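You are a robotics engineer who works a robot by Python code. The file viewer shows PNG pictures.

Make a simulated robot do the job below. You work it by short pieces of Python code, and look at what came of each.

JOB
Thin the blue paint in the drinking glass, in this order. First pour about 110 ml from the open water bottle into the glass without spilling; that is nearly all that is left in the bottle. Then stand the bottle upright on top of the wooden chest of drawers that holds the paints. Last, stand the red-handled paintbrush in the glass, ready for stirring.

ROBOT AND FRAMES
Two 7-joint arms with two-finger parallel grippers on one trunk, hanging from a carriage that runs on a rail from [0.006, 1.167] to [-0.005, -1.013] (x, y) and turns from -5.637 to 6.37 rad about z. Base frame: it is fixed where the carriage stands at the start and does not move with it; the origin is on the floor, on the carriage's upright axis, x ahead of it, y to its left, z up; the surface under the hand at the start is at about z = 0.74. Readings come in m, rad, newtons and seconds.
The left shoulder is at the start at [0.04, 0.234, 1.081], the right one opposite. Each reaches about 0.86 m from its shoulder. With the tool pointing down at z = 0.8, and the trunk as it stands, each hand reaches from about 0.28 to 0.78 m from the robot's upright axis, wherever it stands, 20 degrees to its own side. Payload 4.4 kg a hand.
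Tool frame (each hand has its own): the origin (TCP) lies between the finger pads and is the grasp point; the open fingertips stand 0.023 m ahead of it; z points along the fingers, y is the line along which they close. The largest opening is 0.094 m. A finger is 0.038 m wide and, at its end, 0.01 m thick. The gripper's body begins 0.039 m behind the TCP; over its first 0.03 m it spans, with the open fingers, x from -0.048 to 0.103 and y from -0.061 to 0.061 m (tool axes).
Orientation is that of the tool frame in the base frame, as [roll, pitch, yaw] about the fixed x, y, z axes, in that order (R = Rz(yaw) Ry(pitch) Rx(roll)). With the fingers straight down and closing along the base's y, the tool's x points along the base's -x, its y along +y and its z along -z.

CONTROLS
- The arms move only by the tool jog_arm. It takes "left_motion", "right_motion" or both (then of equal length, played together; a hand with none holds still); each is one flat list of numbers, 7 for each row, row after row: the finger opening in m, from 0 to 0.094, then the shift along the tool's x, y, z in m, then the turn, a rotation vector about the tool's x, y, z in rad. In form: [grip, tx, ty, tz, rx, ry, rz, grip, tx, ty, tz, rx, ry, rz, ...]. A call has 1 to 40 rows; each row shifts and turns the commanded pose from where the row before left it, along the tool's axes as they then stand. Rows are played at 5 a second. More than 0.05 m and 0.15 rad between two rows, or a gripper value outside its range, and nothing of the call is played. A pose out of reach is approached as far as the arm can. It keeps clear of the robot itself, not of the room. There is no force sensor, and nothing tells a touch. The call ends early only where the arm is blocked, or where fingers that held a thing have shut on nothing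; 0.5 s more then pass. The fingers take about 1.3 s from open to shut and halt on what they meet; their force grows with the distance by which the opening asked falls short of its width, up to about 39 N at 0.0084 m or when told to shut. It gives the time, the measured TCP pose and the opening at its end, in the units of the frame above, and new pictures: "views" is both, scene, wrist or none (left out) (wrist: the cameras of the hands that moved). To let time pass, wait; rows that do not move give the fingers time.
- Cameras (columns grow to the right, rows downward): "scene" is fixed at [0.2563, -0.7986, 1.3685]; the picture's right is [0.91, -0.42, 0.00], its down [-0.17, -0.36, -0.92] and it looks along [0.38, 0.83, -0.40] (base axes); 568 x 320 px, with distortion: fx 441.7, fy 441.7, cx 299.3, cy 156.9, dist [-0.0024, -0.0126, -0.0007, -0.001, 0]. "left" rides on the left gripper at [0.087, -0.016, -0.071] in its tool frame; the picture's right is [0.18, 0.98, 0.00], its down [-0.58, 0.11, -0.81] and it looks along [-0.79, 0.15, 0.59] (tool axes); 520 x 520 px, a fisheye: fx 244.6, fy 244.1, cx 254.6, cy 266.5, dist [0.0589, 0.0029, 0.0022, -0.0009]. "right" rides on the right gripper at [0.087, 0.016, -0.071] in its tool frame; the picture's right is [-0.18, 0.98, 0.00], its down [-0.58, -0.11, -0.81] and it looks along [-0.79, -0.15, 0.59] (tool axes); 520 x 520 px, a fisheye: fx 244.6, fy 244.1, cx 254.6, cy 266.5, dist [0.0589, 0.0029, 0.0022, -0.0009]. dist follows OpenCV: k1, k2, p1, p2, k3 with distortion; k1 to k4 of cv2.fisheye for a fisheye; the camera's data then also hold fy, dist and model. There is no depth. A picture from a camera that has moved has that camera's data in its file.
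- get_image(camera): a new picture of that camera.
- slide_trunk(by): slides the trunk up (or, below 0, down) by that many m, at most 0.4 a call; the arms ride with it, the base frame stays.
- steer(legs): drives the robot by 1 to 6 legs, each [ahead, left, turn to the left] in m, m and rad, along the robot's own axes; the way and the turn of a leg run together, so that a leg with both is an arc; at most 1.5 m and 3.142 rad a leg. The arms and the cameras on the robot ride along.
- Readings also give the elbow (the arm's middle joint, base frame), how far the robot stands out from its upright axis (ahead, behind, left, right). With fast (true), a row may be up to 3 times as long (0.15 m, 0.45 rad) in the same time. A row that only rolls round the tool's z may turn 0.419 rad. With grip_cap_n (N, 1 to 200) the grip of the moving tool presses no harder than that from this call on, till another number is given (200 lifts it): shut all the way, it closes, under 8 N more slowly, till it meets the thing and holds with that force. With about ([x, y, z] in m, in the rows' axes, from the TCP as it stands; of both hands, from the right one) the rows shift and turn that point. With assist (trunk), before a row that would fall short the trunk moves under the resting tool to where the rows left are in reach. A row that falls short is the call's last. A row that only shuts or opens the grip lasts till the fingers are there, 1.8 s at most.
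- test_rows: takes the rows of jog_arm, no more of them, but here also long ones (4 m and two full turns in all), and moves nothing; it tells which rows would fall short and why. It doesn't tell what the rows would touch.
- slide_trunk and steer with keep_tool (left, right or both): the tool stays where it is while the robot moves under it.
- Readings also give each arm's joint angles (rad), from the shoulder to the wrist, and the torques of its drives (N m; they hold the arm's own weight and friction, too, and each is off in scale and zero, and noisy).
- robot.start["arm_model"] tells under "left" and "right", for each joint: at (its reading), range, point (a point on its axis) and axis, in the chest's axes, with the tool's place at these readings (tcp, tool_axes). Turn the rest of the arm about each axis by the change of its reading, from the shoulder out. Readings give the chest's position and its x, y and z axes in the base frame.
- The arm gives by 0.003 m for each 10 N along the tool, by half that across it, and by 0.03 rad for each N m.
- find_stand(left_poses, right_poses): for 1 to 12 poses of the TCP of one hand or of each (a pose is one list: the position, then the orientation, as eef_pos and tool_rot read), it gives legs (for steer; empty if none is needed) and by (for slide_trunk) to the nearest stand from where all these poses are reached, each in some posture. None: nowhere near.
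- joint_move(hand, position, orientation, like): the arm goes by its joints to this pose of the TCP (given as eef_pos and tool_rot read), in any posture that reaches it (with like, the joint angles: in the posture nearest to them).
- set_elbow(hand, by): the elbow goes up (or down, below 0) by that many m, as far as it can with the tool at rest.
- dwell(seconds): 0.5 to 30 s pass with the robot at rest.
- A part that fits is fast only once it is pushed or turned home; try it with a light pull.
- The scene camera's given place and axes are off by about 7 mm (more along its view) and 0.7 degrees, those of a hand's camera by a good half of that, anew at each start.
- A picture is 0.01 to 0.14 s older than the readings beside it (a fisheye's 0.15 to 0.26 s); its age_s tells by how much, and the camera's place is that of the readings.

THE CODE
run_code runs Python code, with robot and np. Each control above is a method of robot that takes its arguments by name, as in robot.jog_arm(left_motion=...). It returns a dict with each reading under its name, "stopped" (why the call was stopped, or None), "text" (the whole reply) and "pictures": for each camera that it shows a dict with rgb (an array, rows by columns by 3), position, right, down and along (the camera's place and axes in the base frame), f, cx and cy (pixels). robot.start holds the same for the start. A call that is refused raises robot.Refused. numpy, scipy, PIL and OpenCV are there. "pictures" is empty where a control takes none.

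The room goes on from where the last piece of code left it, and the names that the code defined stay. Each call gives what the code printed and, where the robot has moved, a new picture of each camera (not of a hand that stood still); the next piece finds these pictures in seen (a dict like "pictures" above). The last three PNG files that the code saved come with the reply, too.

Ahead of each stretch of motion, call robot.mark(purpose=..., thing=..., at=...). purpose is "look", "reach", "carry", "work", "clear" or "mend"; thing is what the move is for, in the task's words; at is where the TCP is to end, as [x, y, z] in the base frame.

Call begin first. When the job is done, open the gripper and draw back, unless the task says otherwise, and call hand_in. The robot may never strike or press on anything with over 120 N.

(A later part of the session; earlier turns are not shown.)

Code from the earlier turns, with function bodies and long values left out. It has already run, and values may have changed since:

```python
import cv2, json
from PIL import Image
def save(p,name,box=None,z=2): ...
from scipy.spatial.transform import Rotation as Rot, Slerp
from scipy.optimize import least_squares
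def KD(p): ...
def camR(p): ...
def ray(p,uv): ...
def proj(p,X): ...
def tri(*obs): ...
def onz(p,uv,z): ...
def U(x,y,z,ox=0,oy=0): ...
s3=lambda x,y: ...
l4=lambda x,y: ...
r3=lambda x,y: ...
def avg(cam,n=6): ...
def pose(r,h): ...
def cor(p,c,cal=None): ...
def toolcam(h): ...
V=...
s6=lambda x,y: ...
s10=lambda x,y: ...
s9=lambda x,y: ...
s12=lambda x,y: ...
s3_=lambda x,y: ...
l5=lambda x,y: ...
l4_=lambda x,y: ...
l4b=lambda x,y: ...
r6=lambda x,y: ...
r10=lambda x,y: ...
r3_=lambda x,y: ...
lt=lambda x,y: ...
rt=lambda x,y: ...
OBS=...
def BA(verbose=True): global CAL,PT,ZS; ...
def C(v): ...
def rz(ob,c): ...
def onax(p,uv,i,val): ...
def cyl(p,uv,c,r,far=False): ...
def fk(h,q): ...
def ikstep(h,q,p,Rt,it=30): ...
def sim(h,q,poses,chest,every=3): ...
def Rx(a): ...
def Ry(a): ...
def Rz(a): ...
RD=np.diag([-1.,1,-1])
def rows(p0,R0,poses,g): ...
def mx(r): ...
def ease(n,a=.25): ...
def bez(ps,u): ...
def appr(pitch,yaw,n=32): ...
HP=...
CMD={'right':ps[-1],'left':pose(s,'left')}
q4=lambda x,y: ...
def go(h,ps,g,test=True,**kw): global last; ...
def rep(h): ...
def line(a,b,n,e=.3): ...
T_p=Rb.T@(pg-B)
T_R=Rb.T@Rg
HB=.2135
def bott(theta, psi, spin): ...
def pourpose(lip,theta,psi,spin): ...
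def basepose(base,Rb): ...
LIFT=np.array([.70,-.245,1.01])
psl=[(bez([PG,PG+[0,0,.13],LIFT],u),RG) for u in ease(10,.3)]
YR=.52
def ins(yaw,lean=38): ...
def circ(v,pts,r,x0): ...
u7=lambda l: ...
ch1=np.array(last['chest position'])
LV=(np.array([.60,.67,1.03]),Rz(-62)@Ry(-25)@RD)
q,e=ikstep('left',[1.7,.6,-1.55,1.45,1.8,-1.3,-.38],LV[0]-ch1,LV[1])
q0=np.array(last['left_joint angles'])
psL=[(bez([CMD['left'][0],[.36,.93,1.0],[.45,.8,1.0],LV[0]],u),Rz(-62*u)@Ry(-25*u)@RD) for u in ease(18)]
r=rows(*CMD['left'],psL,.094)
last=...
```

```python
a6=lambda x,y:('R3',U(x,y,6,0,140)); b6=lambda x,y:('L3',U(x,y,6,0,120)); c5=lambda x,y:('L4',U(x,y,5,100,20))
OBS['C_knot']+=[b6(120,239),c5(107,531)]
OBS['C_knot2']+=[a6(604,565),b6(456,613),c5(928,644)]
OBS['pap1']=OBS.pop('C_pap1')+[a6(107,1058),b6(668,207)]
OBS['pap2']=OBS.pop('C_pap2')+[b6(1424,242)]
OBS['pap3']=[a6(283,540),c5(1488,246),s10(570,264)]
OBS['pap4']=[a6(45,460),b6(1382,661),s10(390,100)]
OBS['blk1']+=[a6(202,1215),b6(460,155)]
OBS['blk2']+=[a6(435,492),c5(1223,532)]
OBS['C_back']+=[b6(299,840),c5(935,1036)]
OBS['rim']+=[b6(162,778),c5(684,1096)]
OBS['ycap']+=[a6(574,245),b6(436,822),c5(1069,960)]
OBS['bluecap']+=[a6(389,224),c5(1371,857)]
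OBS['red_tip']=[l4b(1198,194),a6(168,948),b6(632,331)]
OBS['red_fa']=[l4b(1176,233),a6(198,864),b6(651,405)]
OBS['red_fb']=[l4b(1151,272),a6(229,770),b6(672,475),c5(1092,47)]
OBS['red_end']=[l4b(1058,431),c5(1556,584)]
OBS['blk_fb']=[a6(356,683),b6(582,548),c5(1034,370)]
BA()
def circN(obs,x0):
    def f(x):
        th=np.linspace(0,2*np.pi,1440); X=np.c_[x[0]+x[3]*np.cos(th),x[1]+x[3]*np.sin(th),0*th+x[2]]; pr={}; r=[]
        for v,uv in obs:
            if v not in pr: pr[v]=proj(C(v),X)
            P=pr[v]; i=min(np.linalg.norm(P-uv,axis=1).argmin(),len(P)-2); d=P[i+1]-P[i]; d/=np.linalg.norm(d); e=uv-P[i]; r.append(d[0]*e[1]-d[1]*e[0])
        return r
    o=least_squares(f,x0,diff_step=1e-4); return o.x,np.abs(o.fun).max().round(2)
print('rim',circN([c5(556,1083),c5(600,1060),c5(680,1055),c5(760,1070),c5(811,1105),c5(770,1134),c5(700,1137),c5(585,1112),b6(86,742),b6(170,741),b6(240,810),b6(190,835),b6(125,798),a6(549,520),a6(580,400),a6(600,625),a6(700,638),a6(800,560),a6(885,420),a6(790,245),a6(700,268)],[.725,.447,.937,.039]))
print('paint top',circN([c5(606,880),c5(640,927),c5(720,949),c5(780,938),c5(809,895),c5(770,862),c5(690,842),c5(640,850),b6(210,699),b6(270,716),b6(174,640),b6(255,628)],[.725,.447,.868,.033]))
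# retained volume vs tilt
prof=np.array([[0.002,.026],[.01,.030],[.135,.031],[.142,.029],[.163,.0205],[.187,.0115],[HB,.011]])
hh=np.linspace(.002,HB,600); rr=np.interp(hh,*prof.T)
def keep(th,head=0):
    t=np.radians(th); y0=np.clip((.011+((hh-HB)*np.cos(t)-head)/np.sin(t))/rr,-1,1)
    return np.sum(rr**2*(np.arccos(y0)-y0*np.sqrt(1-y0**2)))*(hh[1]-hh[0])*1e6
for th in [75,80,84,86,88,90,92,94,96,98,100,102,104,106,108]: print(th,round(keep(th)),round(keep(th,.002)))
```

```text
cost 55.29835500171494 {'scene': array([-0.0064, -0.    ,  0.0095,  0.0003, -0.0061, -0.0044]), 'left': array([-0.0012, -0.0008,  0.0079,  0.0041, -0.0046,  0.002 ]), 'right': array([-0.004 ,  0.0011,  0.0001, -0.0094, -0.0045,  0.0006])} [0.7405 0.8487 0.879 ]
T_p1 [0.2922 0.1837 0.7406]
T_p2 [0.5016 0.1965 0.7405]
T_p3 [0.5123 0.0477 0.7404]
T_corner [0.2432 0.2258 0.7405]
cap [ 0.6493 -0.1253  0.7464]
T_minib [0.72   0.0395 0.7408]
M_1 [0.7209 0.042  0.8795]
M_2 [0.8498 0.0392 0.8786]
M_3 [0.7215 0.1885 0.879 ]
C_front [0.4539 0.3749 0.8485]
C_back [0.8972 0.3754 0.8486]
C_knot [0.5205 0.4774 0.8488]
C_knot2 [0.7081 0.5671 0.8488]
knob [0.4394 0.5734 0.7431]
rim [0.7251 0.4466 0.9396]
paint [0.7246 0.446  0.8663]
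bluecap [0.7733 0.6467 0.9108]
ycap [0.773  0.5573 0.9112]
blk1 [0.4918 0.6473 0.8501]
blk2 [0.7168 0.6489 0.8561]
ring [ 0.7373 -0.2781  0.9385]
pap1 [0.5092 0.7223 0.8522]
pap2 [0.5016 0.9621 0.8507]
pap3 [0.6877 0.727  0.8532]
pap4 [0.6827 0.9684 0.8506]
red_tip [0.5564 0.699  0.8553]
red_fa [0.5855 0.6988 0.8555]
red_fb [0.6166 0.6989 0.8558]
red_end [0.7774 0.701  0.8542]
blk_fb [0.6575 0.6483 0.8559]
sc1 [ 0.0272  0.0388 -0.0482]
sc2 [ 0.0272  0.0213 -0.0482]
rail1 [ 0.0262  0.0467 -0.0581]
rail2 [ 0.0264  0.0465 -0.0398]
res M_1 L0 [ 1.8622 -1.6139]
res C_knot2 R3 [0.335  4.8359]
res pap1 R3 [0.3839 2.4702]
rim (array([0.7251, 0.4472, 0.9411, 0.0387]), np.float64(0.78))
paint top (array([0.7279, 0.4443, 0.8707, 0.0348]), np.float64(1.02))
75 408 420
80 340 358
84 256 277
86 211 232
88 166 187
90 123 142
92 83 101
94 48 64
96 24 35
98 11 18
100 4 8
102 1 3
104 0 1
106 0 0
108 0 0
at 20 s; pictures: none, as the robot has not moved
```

```python
G=np.array([.7251,.447,.940]); PSI=10; dP=Rz(PSI)[:,1]
def PP(th,off=np.zeros(3)):
    back=np.interp(th,[70,80,90,105],[.020,.016,.013,.010]); up=np.interp(th,[70,80,90,100],[.035,.024,.016,.014])
    return pourpose(G-back*dP+[0,0,up]+off,th,PSI,25)
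ps=line(CMD['right'],PP(80),16,.3)
ps=[(p+[0,0,.012*np.sin(np.pi*u)],Rm) for (p,Rm),u in zip(ps,ease(16,.3))]
outer=np.array([[0,.03],[.01,.033],[.07,.033],[.135,.033],[.142,.031],[.152,.027],[.163,.022],[.175,.018],[.187,.013],[.199,.017],[HB,.0135]])
ang=np.linspace(0,2*np.pi,36,endpoint=False)
BP=np.array([[r_*np.cos(a),r_*np.sin(a),h] for h,r_ in outer for a in ang])
def bworld(P,X=None):
    X=BP if X is None else np.array(X); Rb=P[1]@T_R.T; return P[0]+(X-T_p)@Rb.T
def gl_clear(X):
    d=np.maximum(np.linalg.norm(X[:,:2]-G[:2],axis=1)-.041,0); return np.hypot(d,np.maximum(X[:,2]-G[2],0)).min()
print([ (round(gl_clear(bworld(P)),3),round(bworld(P)[:,2].min(),3)) for P in ps[::3]])
print([(th,round(gl_clear(bworld(PP(th))),3),round(gl_clear(PP(th)[0]+HP@PP(th)[1].T),3)) for th in [80,90,100,110]])
robot.mark(purpose='work',thing='water bottle',at=ps[-1][0].tolist())
go('right',ps,0.0)
def over(p,X,box,z,name,rot=False):
    im=cv2.resize(p['rgb'][box[1]:box[3],box[0]:box[2]],None,fx=z,fy=z,interpolation=cv2.INTER_CUBIC)
    if len(X):
        for u,v in proj(p,X): cv2.circle(im,(int((u-box[0]+.5)*z),int((v-box[1]+.5)*z)),2,(0,255,0),-1)
    Image.fromarray(im[::-1,::-1] if rot else im).save(name)
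V['L5']=('left',avg('left')); V['S5']=('scene',avg('scene'))
over(C('L5'),bworld(pose(last,'right'))[-72::2],(140,170,290,310),9,'l.png',True)
over(C('S5'),bworld(pose(last,'right'))[-72::3],(240,80,330,160),10,'s.png')
```

```text
[(np.float64(0.102), np.float64(0.922)), (np.float64(0.109), np.float64(0.915)), (np.float64(0.104), np.float64(0.909)), (np.float64(0.068), np.float64(0.907)), (np.float64(0.034), np.float64(0.909)), (np.float64(0.017), np.float64(0.909))]
[(80, np.float64(0.017), np.float64(0.064)), (90, np.float64(0.012), np.float64(0.06)), (100, np.float64(0.013), np.float64(0.059)), (110, np.float64(0.014), np.float64(0.056))]
(16, np.float64(0.0083), np.float64(0.1259))
stopped None t 23.7 p [0.7414 0.3037 0.9606] err [-0.0006 -0.0012  0.001 ] [-0.0006 -0.0002 -0.0042] w 0.0609 
 q [1.578, 0.597, -1.712, 1.48, -2.653, 1.011, -0.117] tau [32.1, -0.08, 11.79, -0.36, -1.46, -0.15, 0.03] el [0.3685, 0.0974, 1.0798] chest [0.0029, 0.5175, 1.0791]
at 24 s; pictures: scene, right, l.png, s.png
```

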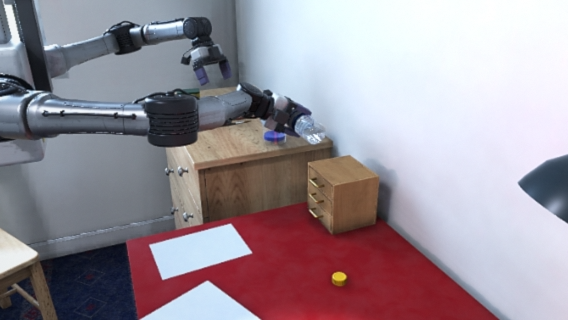

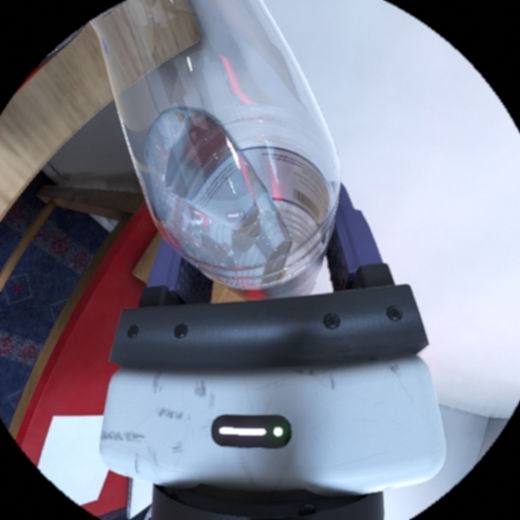

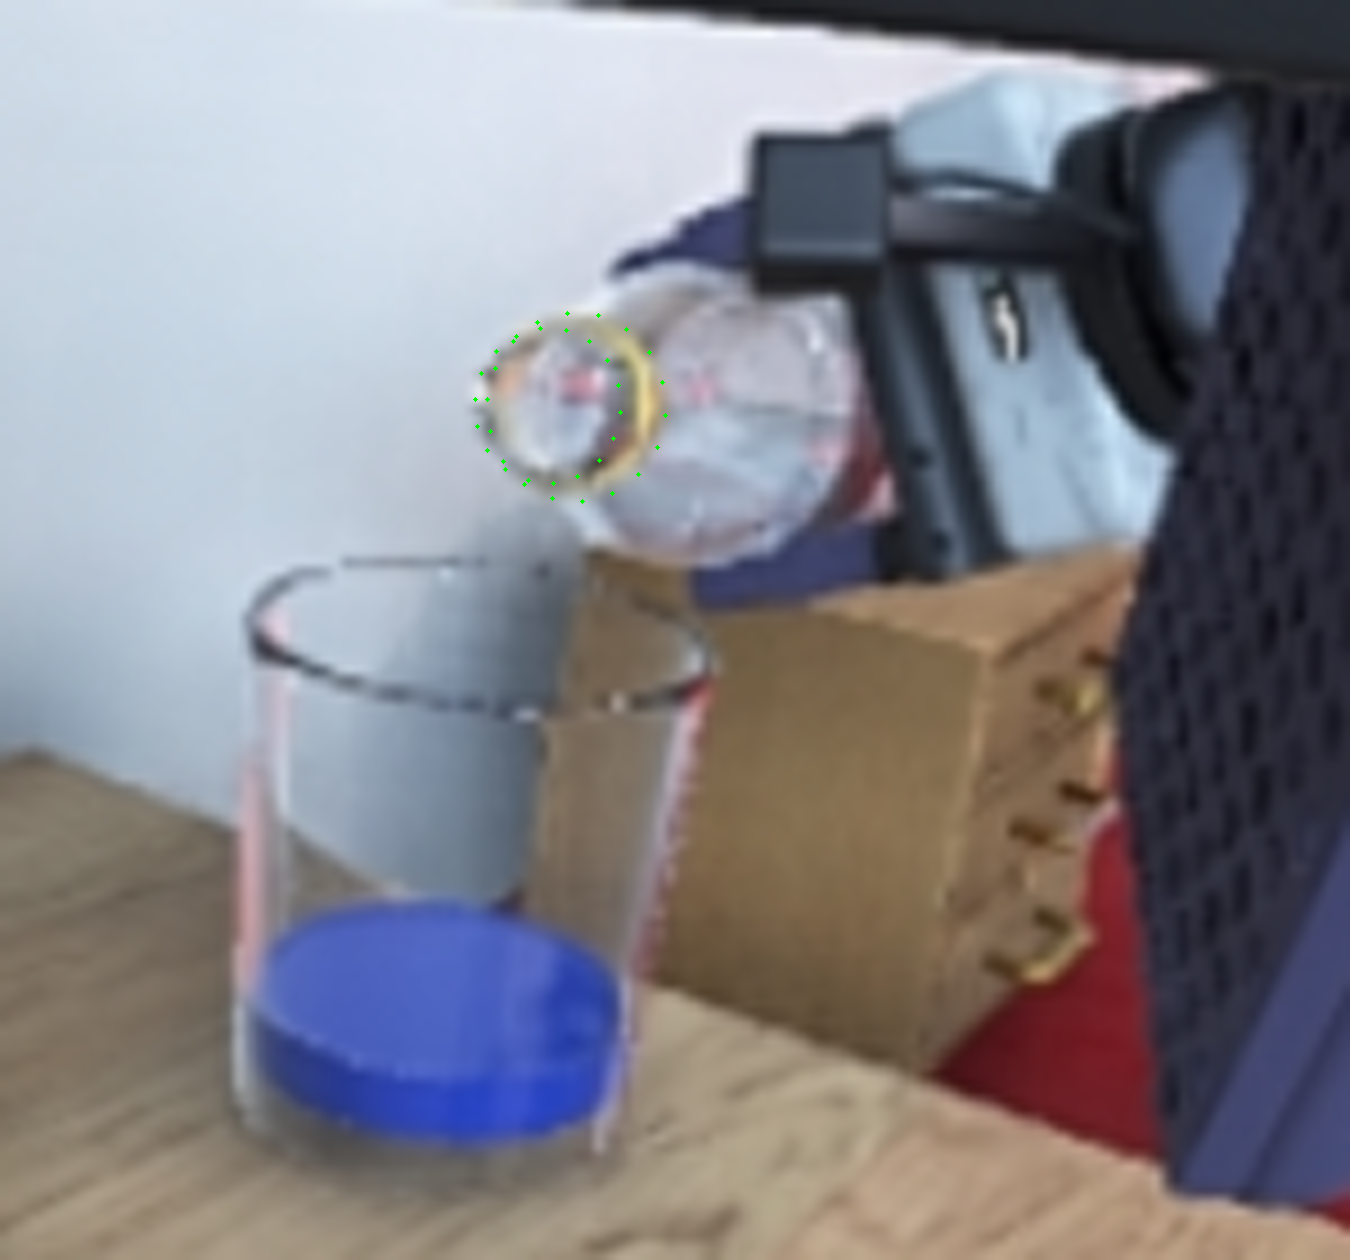

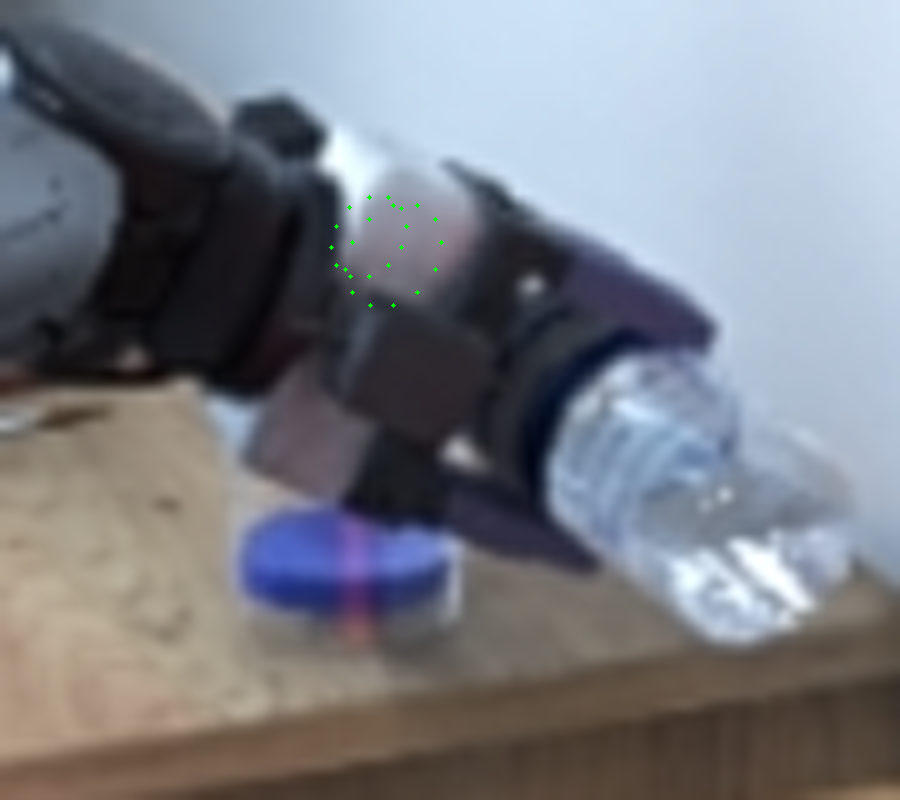

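```python
from scipy.ndimage import map_coordinates
def level(p,thr=None):
    p=cor(p,'left'); im=p['rgb'].astype(float); bl=im[...,2]-im[...,1]
    e=G[:2]-p['position'][:2]; a0=np.arctan2(e[1],e[0]); zs=np.linspace(.85,.935,171); out=[]
    for da in np.radians([-30,-15,0,15,30]):
        r_=.0335+(zs-.87)*.055
        uv=proj(p,np.c_[G[0]+r_*np.cos(a0+da),G[1]+r_*np.sin(a0+da),zs]); v=map_coordinates(bl,[uv[:,1],uv[:,0]],order=1)
        t=(np.median(v[:15])+np.median(v[-20:]))/2; out.append(zs[np.argmax(v<t)])
    return np.array(out)
z0=level(V['L5'][1]); print(z0); Z0=z0.mean()
def ml(z): r0=.0335; r1=r0+(z-Z0)*.055; return np.pi*(z-Z0)*(r0*r0+r0*r1+r1*r1)/3*1e6
ths=[81,83,85,86.5,87.5]+list(np.arange(88,96.01,.4))
robot.mark(purpose='work',thing='water bottle',at=PP(96)[0].tolist())
go('right',[PP(t) for t in ths],0.0,views='both')
g=robot.get_image(camera='left'); p=g['pictures']['left']; z=level(p); print(g.get('clock'),z,ml(z.mean()))
over(cor(p,'left'),[],(140,170,290,310),8,'l.png',True)
```

```text
[0.8745 0.8745 0.8755 0.874  0.874 ]
(26, np.float64(0.0029), np.float64(0.0349))
stopped None t 29.3 p [0.7398 0.3126 0.9861] err [-0.0008 -0.0001  0.0005] [-0.0022 -0.0002 -0.003 ] w 0.0609 
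 q [1.644, 0.546, -1.785, 1.492, -2.735, 1.143, -0.243] tau [32.56, -0.34, 11.53, -0.17, -1.54, 0.18, 0.09] el [0.3762, 0.1125, 1.0971] chest [0.0029, 0.5174, 1.0791]
None [0.883  0.8515 0.8515 0.8545 0.8565] -51.92844751203943
at 29 s; pictures: scene, right, l.png
```

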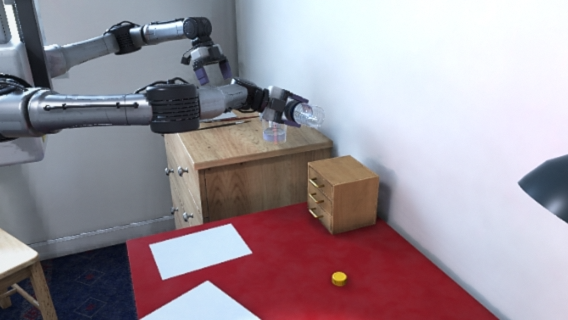

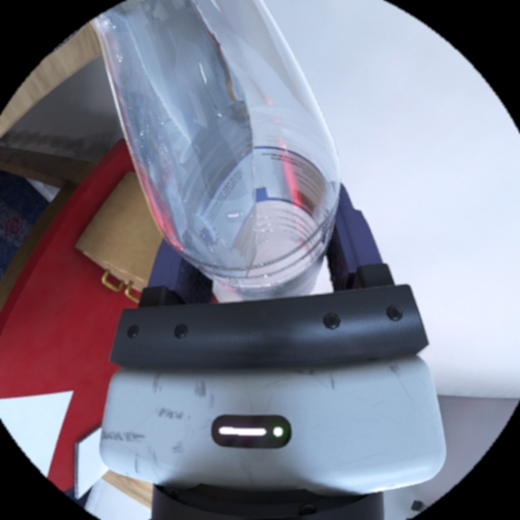

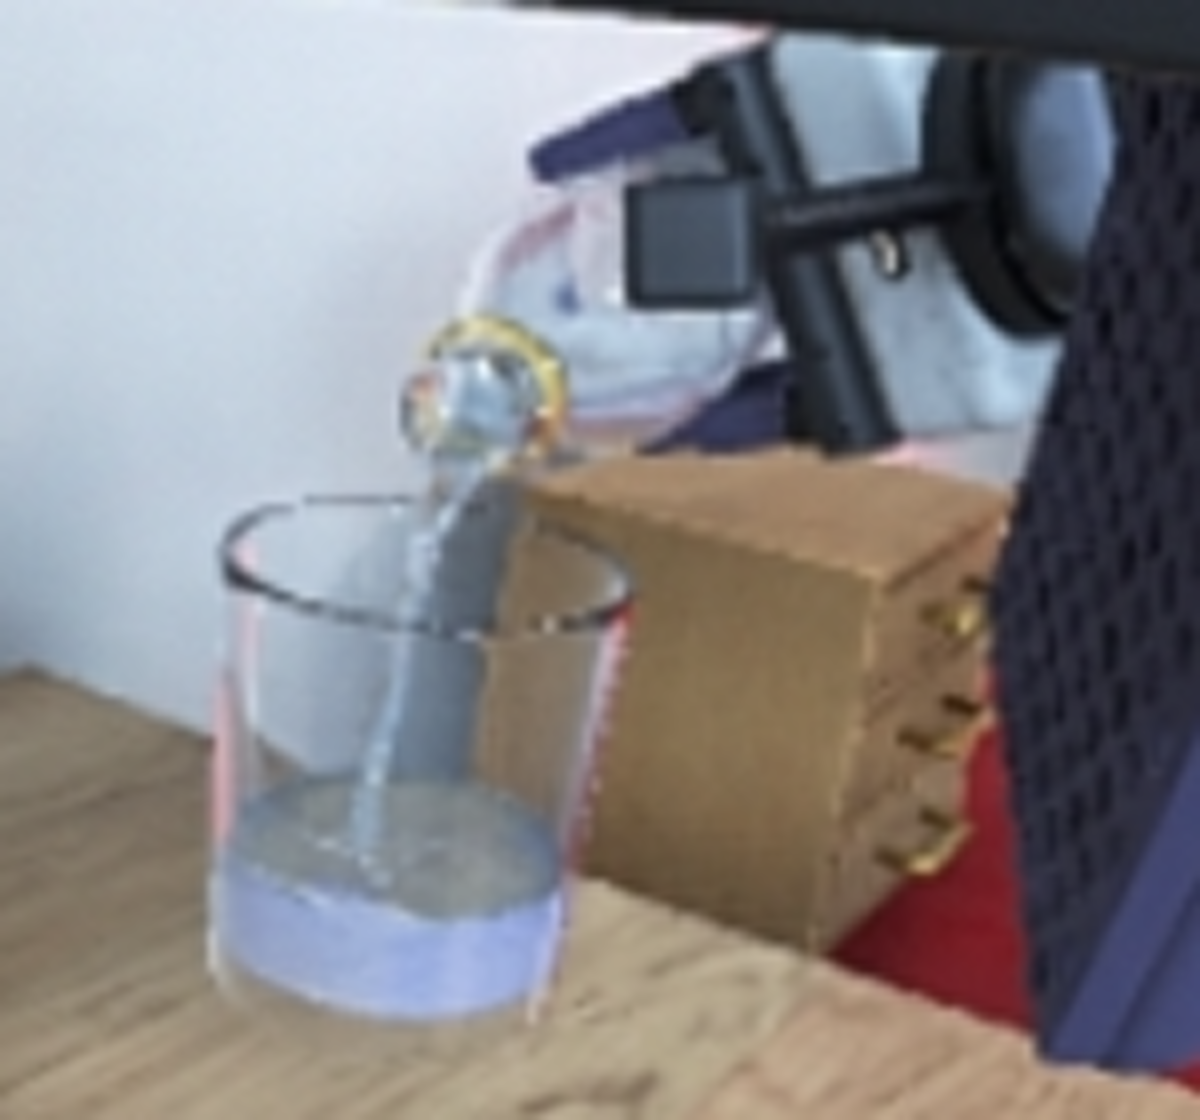

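```python
go('right',[PP(t) for t in np.arange(96.3,99.01,.3)],0.0,test=False)
last=robot.dwell(seconds=1.5)
p=robot.get_image(camera='left')['pictures']['left']
def ticks(p):
    p=cor(p,'left'); e=p['position'][:2]-G[:2]; e/=np.linalg.norm(e); zs=np.arange(.86,.921,.01)
    return np.c_[G[0]+(.0335+(zs-.87)*.055)*e[0],G[1]+(.0335+(zs-.87)*.055)*e[1],zs]
over(C('L5'),ticks(V['L5'][1]),(190,170,280,280),10,'l0.png',True)
over(cor(p,'left'),ticks(p),(190,170,280,280),10,'l.png',True)
```

```text
(10, np.float64(0.0006), np.float64(0.0052))
stopped None t 34.3 p [0.7398 0.3154 0.992 ] err [-0.0004  0.0004  0.0006] [ 0.0071  0.0035 -0.0019] w 0.0609 
 q [1.656, 0.538, -1.796, 1.494, -2.74, 1.164, -0.269] tau [32.18, -0.57, 11.42, -0.99, -1.46, 0.17, 0.05] el [0.3773, 0.1171, 1.1] chest [0.003, 0.5174, 1.0791]
at 36 s; pictures: scene, right, l0.png, l.png
```

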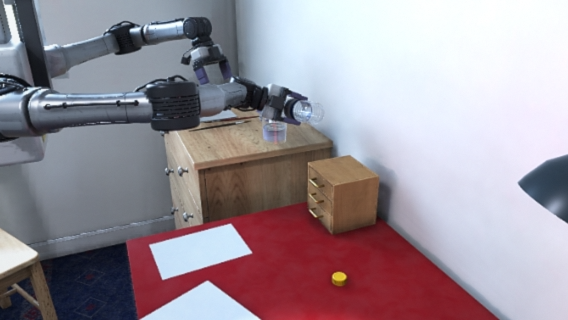

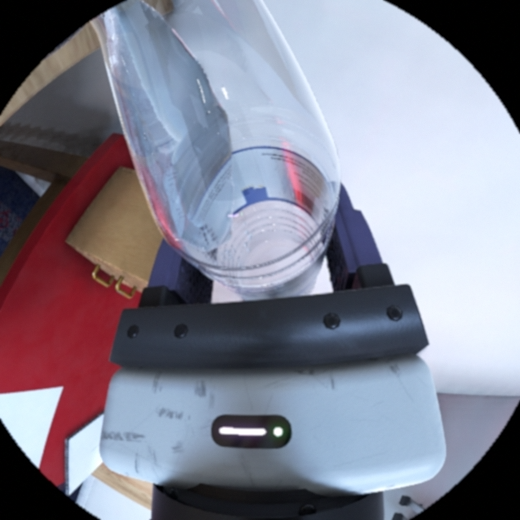

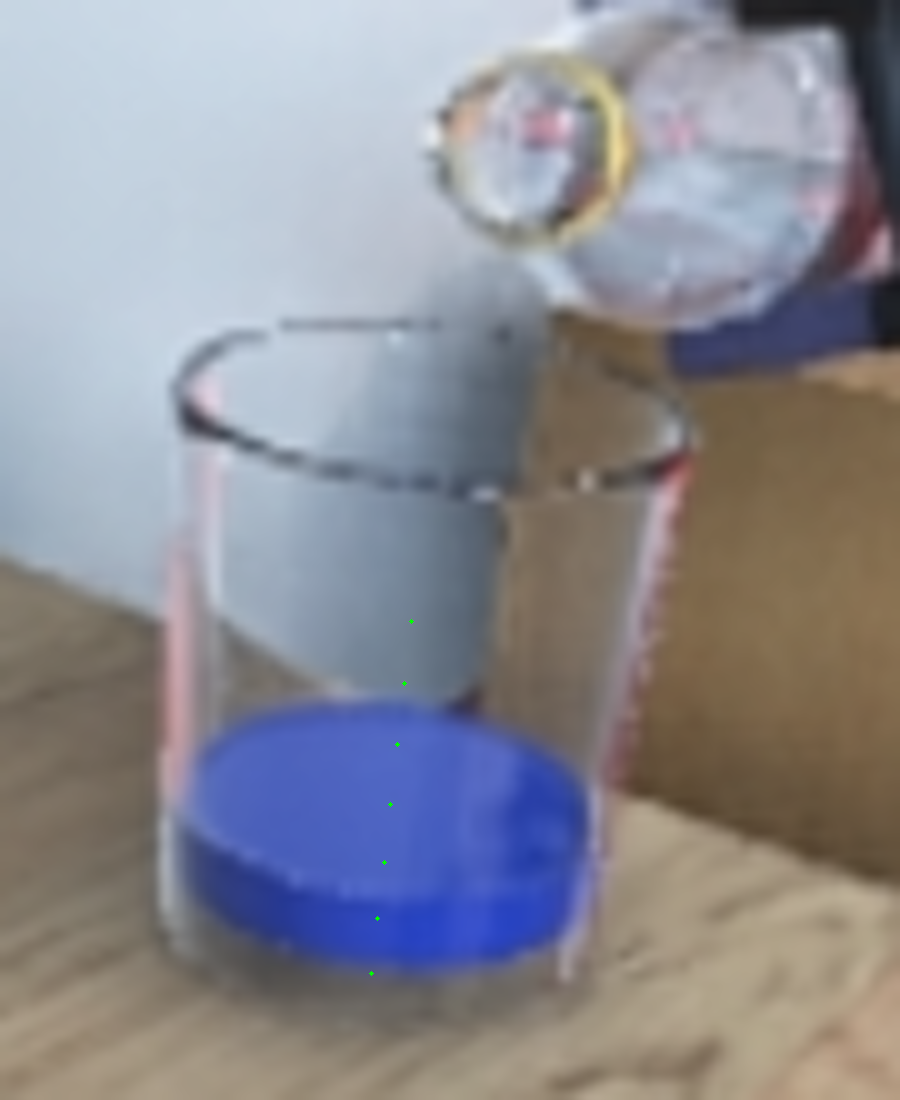

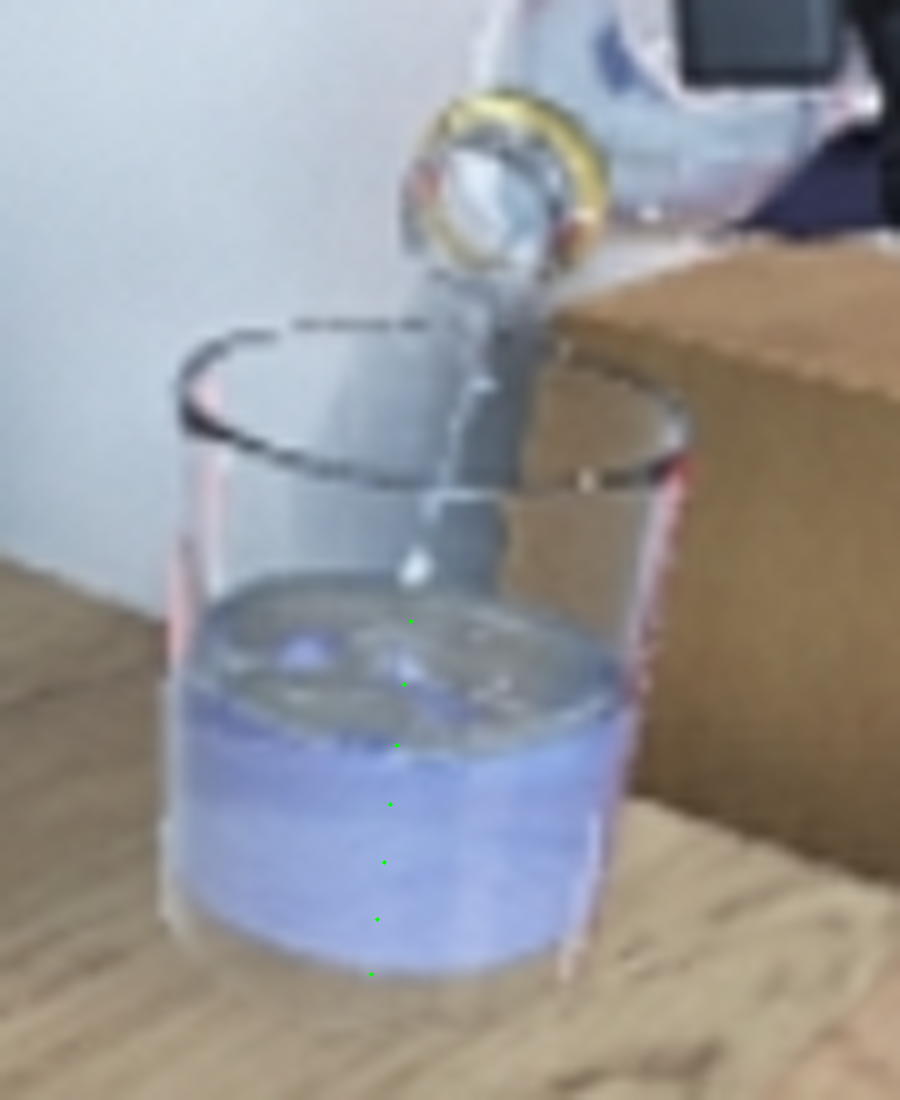

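```python
go('right',[PP(t) for t in [99.4,99.8,100.2]],0.0,test=False)
p=robot.get_image(camera='left')['pictures']['left']
def level2(p):
    p=cor(p,'left'); im=p['rgb'].astype(float); bl=im[...,2]
    e=p['position'][:2]-G[:2]; a0=np.arctan2(e[1],e[0]); zs=np.linspace(.885,.915,121); out=[]
    for da in np.radians([-30,-15,0,15,30]):
        r_=.0335+(zs-.87)*.055
        uv=proj(p,np.c_[G[0]+r_*np.cos(a0+da),G[1]+r_*np.sin(a0+da),zs]); v=map_coordinates(bl,[uv[:,1],uv[:,0]],order=1)
        t=(np.median(v[:30])+np.median(v[-20:]))/2; out.append(zs[np.argmax(v<t)])
    return np.array(out)
Z0=.874; z=level2(p); print(z,ml(np.median(z)))
over(cor(p,'left'),ticks(p),(190,170,280,280),10,'l.png',True)
```

```text
(3, np.float64(0.0009), np.float64(0.007))
stopped None t 39.7 p [0.7387 0.3158 0.9942] err [-0.0013 -0.0003  0.0005] [-0.0044  0.0025 -0.003 ] w 0.0608 
 q [1.663, 0.532, -1.805, 1.497, -2.751, 1.178, -0.279] tau [31.93, -0.67, 10.87, -0.31, -1.36, 0.28, 0.08] el [0.3754, 0.1141, 1.1032] chest [0.0029, 0.5173, 1.0791]
[0.899  0.901  0.901  0.9025 0.9042] 99.47469714062703
at 40 s; pictures: scene, l.png
```

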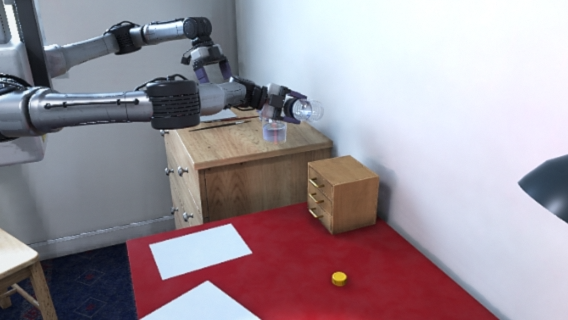

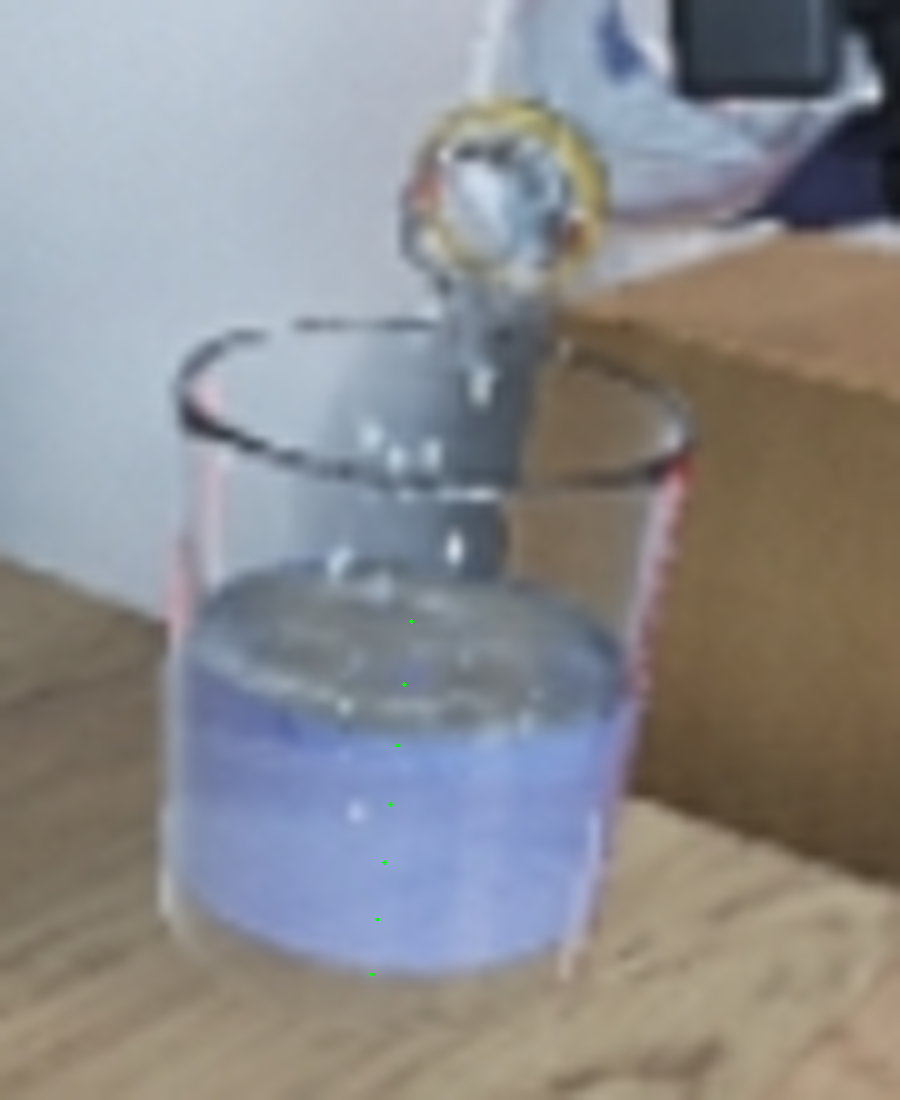

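```python
go('right',[PP(t) for t in [100.6,101.0,101.4]],0.0,test=False)
last=robot.dwell(seconds=1.5)
p=robot.get_image(camera='left')['pictures']['left']
z=level2(p); print(z,ml(np.median(z)))
over(cor(p,'left'),ticks(p),(190,170,280,280),10,'l.png',True)
save(robot.get_image(camera='right')['pictures']['right'],'r.png',(60,0,360,300),3)
```

```text
(3, np.float64(0.0009), np.float64(0.007))
stopped None t 43.6 p [0.7381 0.3182 0.9958] err [-0.0017  0.0011 -0.0004] [-0.0027  0.0014  0.0006] w 0.0604 
 q [1.669, 0.525, -1.81, 1.496, -2.752, 1.187, -0.295] tau [31.5, -0.41, 10.27, -0.86, -1.36, 0.25, 0.05] el [0.3768, 0.1183, 1.1047] chest [0.003, 0.5173, 1.0791]
[0.9035 0.9052 0.9038 0.9042 0.9042] 112.03540328712614
at 46 s; pictures: scene, l.png, r.png
```

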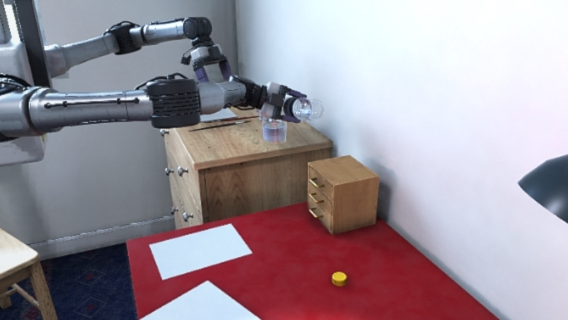

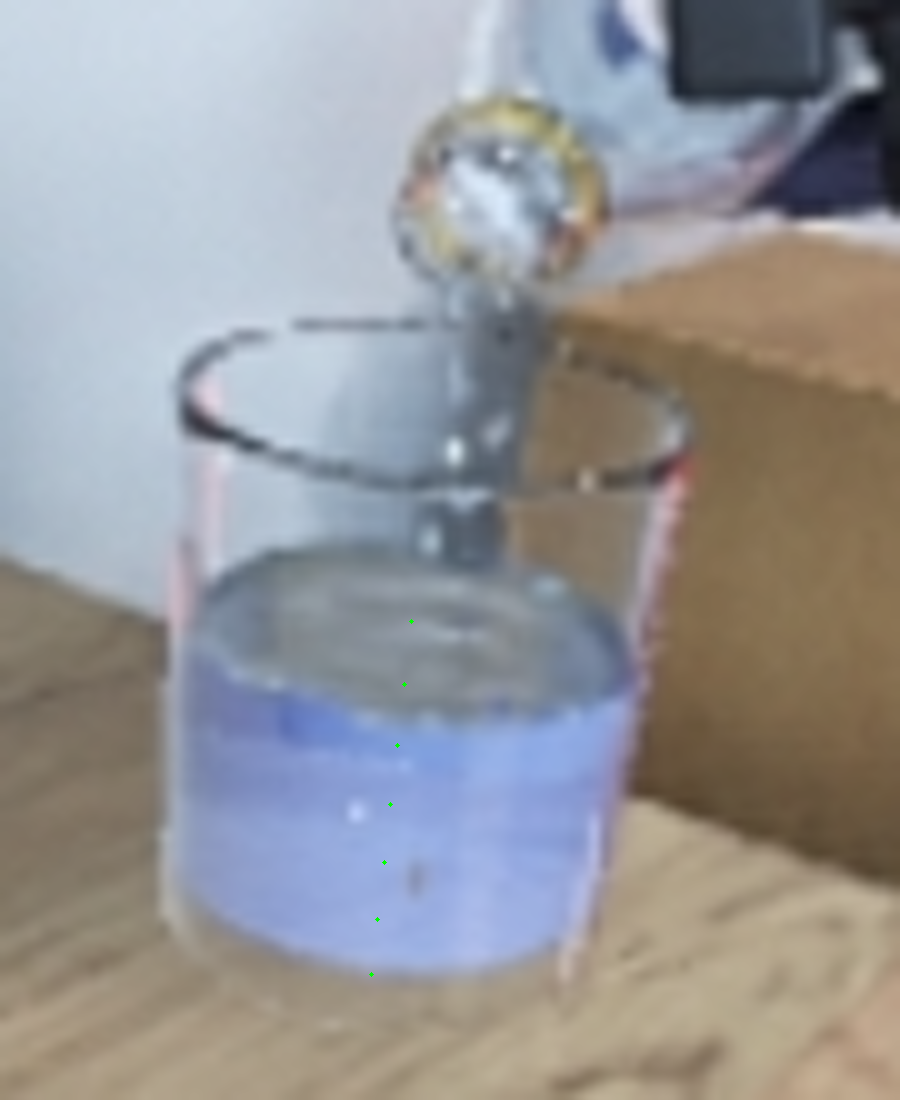

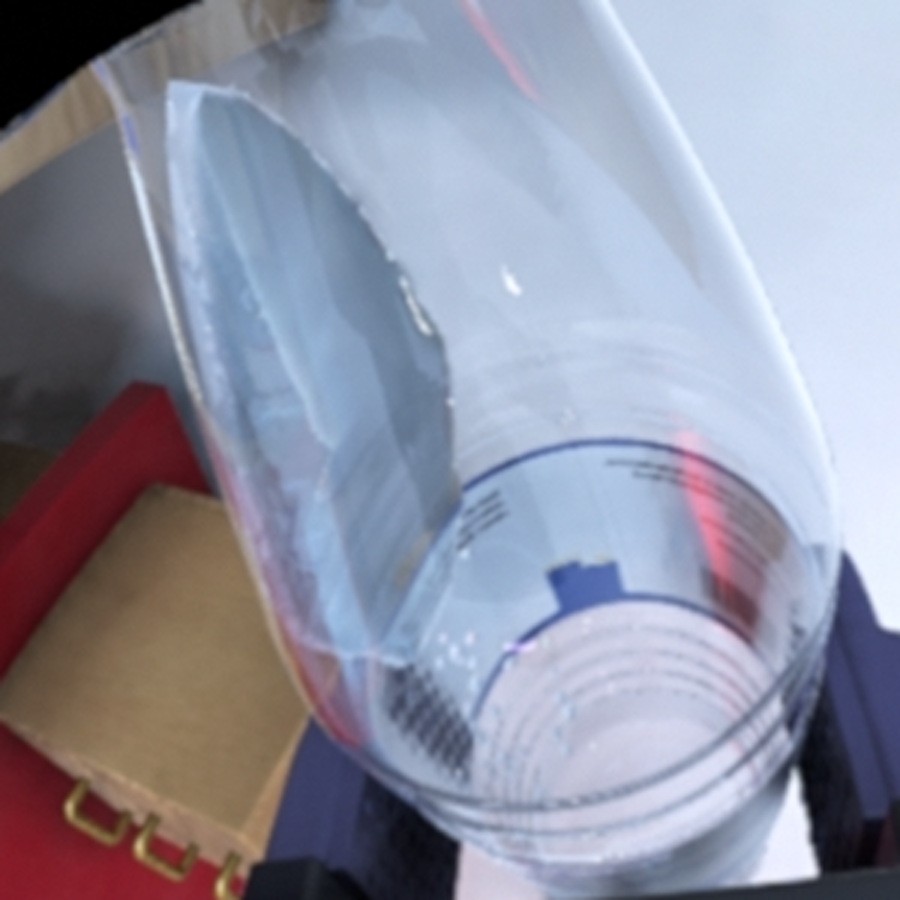

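```python
robot.mark(purpose='work',thing='water bottle',at=PP(75)[0].tolist())
go('right',[PP(t) for t in [99,95,91,87,83,80,77,75]],0.0,test=False)
V['L6']=('left',avg('left',4)); p=V['L6'][1]
z=level2(p); print(z,ml(np.median(z)))
over(cor(p,'left'),np.r_[ticks(p),bworld(pose(last,'right'))[-72::2]],(140,140,310,300),8,'l.png',True)
```

```text
(8, np.float64(0.0084), np.float64(0.0698))
stopped None t 47.8 p [0.7411 0.3036 0.9545] err [-0.0011 -0.0002  0.0004] [-0.0051  0.0035 -0.0062] w 0.0604 
 q [1.552, 0.607, -1.681, 1.475, -2.625, 0.974, -0.091] tau [30.56, -0.49, 10.87, 0.07, -1.34, -0.38, 0.01] el [0.3681, 0.0917, 1.0689] chest [0.0032, 0.5161, 1.0814]
[0.9065 0.9052 0.9052 0.9055 0.9055] 116.90058518678785
at 48 s; pictures: scene, right, l.png
```

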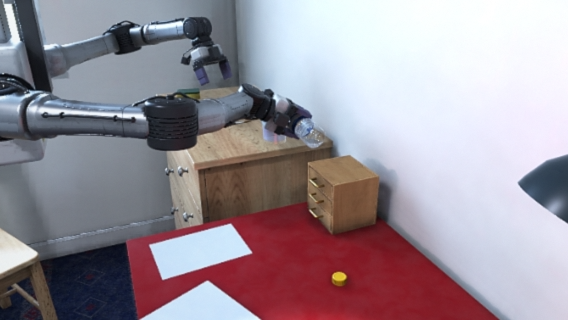

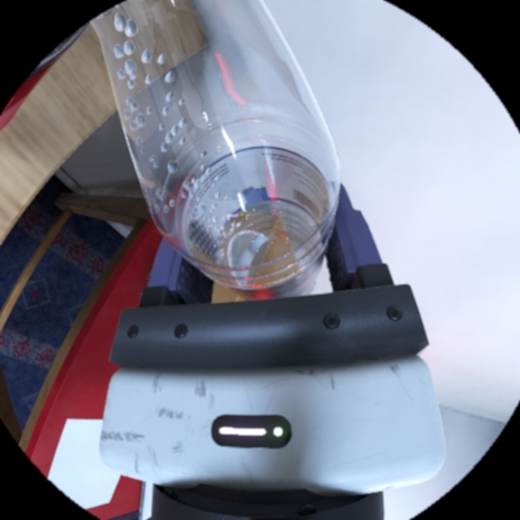

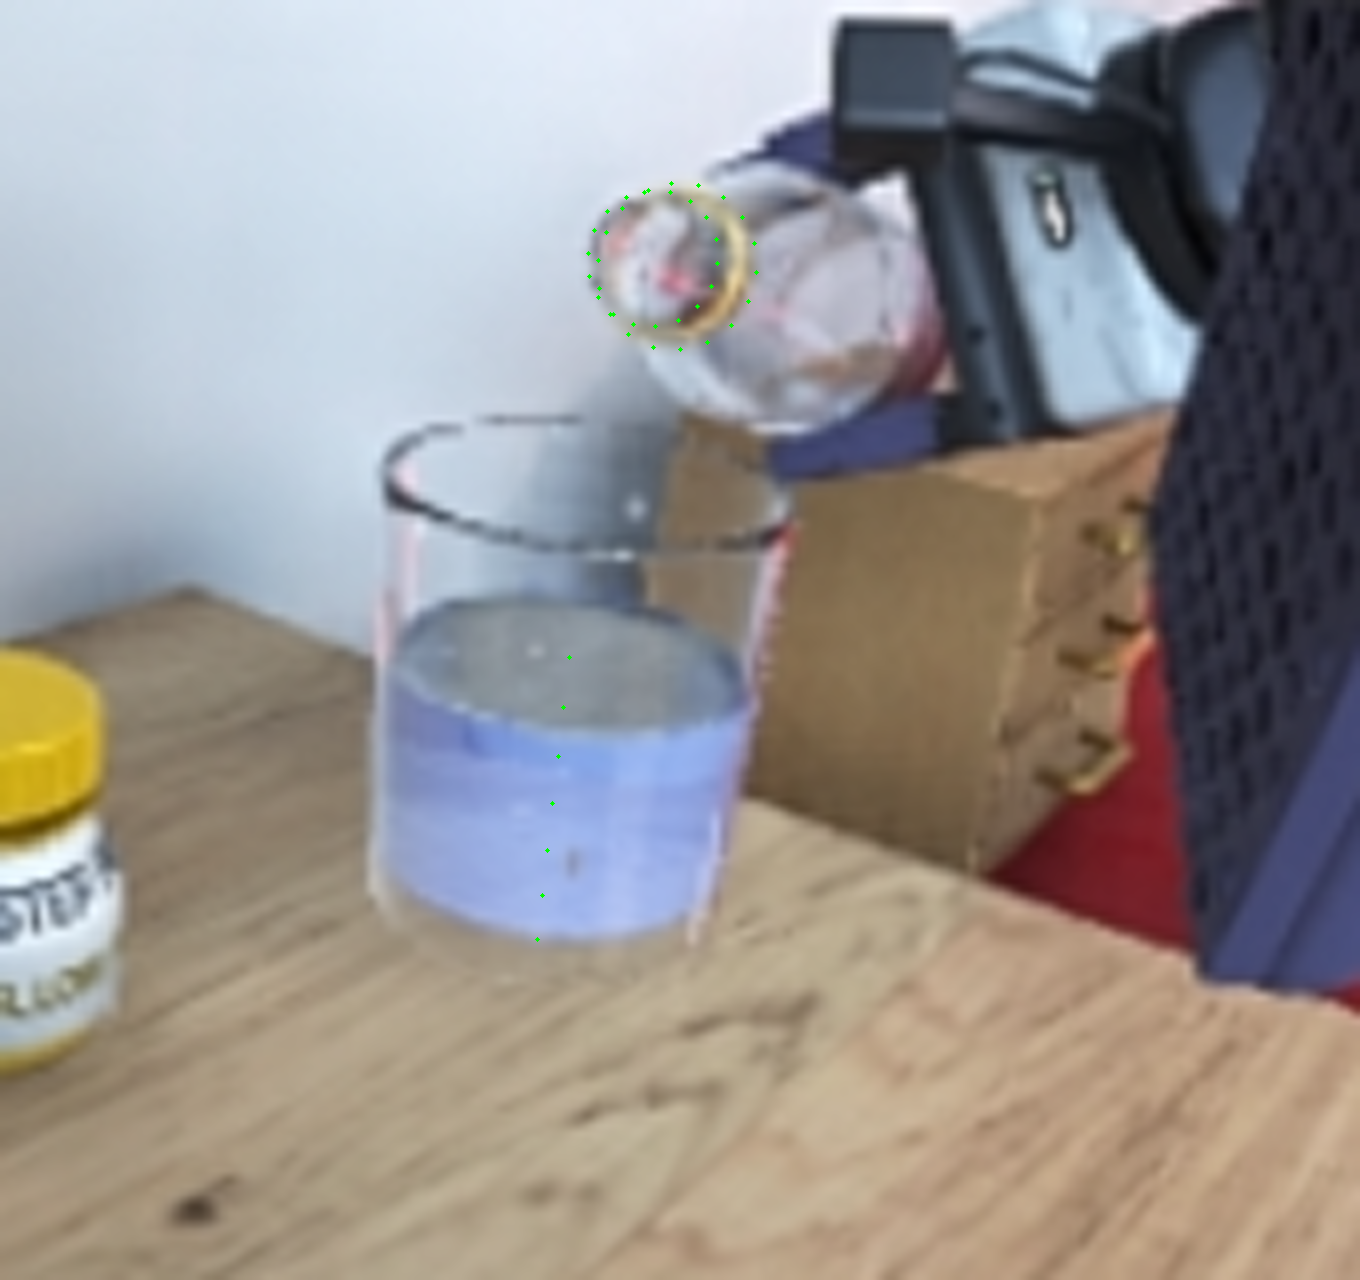

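```python
BASE=np.array([.525,.442,.8462]); YB=52
PL=basepose(BASE,Rz(YB)); a=CMD['right']
sl=Slerp([0,1],Rot.from_matrix([a[1],PL[1]]))
top=PL[0]+[0,0,.012]
us=ease(20,.25)
def sm(u): u=np.clip(u,0,1); return u*u*(3-2*u)
psP=[(bez([a[0],a[0]+[-.03,0,.07],top+[.03,-.03,.09],top],u),sl(min(1,np.sin(min(u/.9,1)*np.pi/2)*.5+.5*min(u/.9,1))).as_matrix()) for u in us]+line((top,PL[1]),PL,4)
print([(round(float(gl_clear(bworld(P))),3),round(float(bworld(P)[:,2].min()),3)) for P in psP])
END=np.array([.47,.315,.99])
psB=[(bez([PL[0],PL[0]-.10*PL[1][:,2],END],u),PL[1]) for u in ease(9)]
r=rows(*a,psP+psB,0); print(mx(r),robot.test_rows(right_motion=r)['text'])
sim('right',last['right_joint angles'],psP+psB,ch1,4)
def ins(yaw,lean=33,sg=.14,tipr=.024,tz=.864):
    Rm=Rz(yaw)@Ry(-(90-lean))@Rz(180)@RD; tip=np.array([G[0],G[1],tz])-tipr*Rz(yaw)[:,0]
    return tip-Rm@[-sg,0,.018],Rm
for yaw in [-30,-22,-15]:
    a=LV; q=last['left_joint angles']; print('yaw',yaw)
    for b in [(np.array([.695,.70,.94]),Rz(-180)@RD),(np.array([.695,.70,.873]),Rz(-180)@RD),(np.array([.69,.70,1.0]),Rz(-180)@RD),(ins(yaw)[0]+[0,0,.11],ins(yaw)[1]),ins(yaw)]:
        for P in line(a,b,10): q,e=ikstep('left',q,P[0]-ch1,P[1])
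        a=b; pts=fk('left',q)[2]+ch1
        d=min(np.linalg.norm(pts[3]+(pts[5]-pts[3])*u-(BASE+[0,0,HB])) for u in np.linspace(0,1,30))
        print(q.round(2),round(e,4),pts[3],pts[5],round(d,3))
```

```text
[(0.021, 0.898), (0.028, 0.9), (0.036, 0.902), (0.043, 0.904), (0.051, 0.907), (0.062, 0.91), (0.068, 0.912), (0.064, 0.914), (0.064, 0.915), (0.067, 0.915), (0.065, 0.914), (0.07, 0.912), (0.078, 0.908), (0.09, 0.902), (0.102, 0.893), (0.113, 0.883), (0.12, 0.873), (0.124, 0.865), (0.126, 0.86), (0.126, 0.858), (0.126, 0.856), (0.126, 0.852), (0.126, 0.848), (0.126, 0.846)]
(33, np.float64(0.0257), np.float64(0.1226)) every row is in reach
0 [ 1.55  0.63 -1.68  1.49 -2.62  0.96 -0.09] 0.0001 el [0.366 0.089 1.072] wr [0.6   0.315 1.033]
4 [ 1.57  0.71 -1.59  1.58 -2.36  0.87 -0.09] 0.0 el [0.349 0.063 1.08 ] wr [0.584 0.29  1.073]
8 [ 1.52  0.83 -1.46  1.78 -2.1   0.75  0.05] 0.0 el [0.321 0.028 1.072] wr [0.534 0.275 1.096]
12 [ 1.38  0.89 -1.37  2.01 -2.13  0.62  0.35] 0.0 el [0.301 0.011 1.039] wr [0.474 0.287 1.07 ]
16 [ 1.17  0.87 -1.28  2.13 -2.36  0.55  0.6 ] 0.0 el [0.29  0.015 0.987] wr [0.433 0.308 1.016]
20 [ 1.12  0.86 -1.27  2.14 -2.44  0.55  0.63] 0.0 el [0.288 0.019 0.973] wr [0.427 0.314 0.999]
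24 [ 1.09  0.88 -1.28  2.15 -2.45  0.54  0.63] 0.0001 el [0.282 0.015 0.969] wr [0.423 0.309 0.991]
28 [ 1.17  1.14 -1.3   2.3  -2.27  0.45  0.55] 0.0 el [ 0.217 -0.044  1.017] wr [0.382 0.238 1.024]
32 [ 1.29  1.27 -1.38  2.3  -1.97  0.36  0.31] 0.0 el [ 0.179 -0.066  1.049] wr [0.377 0.195 1.045]
yaw -30
[ 1.61  0.36 -1.59  0.94  1.6  -1.59 -2.56] 0.0001 [0.4061 0.8531 1.0949] [0.695 0.7   1.102] 0.31
[ 1.52  0.35 -1.61  0.93  1.57 -1.49 -2.56] 0.0 [0.4063 0.8514 1.0606] [0.695 0.7   1.035] 0.308
[ 1.69  0.36 -1.56  0.94  1.63 -1.68 -2.55] 0.0 [0.4036 0.8535 1.1256] [0.69  0.7   1.162] 0.321
[ 1.72  0.02 -1.49  0.91  1.2  -0.81 -2.62] 0.0 [0.4153 0.7287 1.1381] [0.6396 0.4964 1.1894] 0.171
[ 1.57  0.05 -1.57  0.98  1.02 -0.69 -2.47] 0.0 [0.4201 0.7387 1.0809] [0.6396 0.4964 1.0795] 0.123
yaw -22
[ 1.61  0.36 -1.59  0.94  1.6  -1.59 -2.56] 0.0001 [0.4061 0.8531 1.0949] [0.695 0.7   1.102] 0.31
[ 1.52  0.35 -1.61  0.93  1.57 -1.49 -2.56] 0.0 [0.4063 0.8514 1.0606] [0.695 0.7   1.035] 0.308
[ 1.69  0.36 -1.56  0.94  1.63 -1.68 -2.55] 0.0 [0.4036 0.8535 1.1256] [0.69  0.7   1.162] 0.321
[ 1.75  0.   -1.56  0.92  1.1  -0.86 -2.41] 0.0 [0.4134 0.722  1.1472] [0.6336 0.484  1.1895] 0.164
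[ 1.6   0.03 -1.64  0.98  0.91 -0.76 -2.24] 0.0 [0.4197 0.731  1.0906] [0.6336 0.484  1.0795] 0.112
yaw -15
[ 1.61  0.36 -1.59  0.94  1.6  -1.59 -2.56] 0.0001 [0.4061 0.8531 1.0949] [0.695 0.7   1.102] 0.31
[ 1.52  0.35 -1.61  0.93  1.57 -1.49 -2.56] 0.0 [0.4063 0.8514 1.0606] [0.695 0.7   1.035] 0.308
[ 1.69  0.36 -1.56  0.94  1.63 -1.68 -2.55] 0.0 [0.4036 0.8535 1.1256] [0.69  0.7   1.162] 0.321
[ 1.77 -0.02 -1.61  0.9   1.04 -0.92 -2.26] 0.0 [0.4113 0.7133 1.1541] [0.6298 0.4725 1.1895] 0.158
[ 1.63  0.   -1.69  0.97  0.86 -0.83 -2.08] 0.0 [0.4187 0.7216 1.0983] [0.6297 0.4725 1.0795] 0.102
at 50 s; pictures: scene
```

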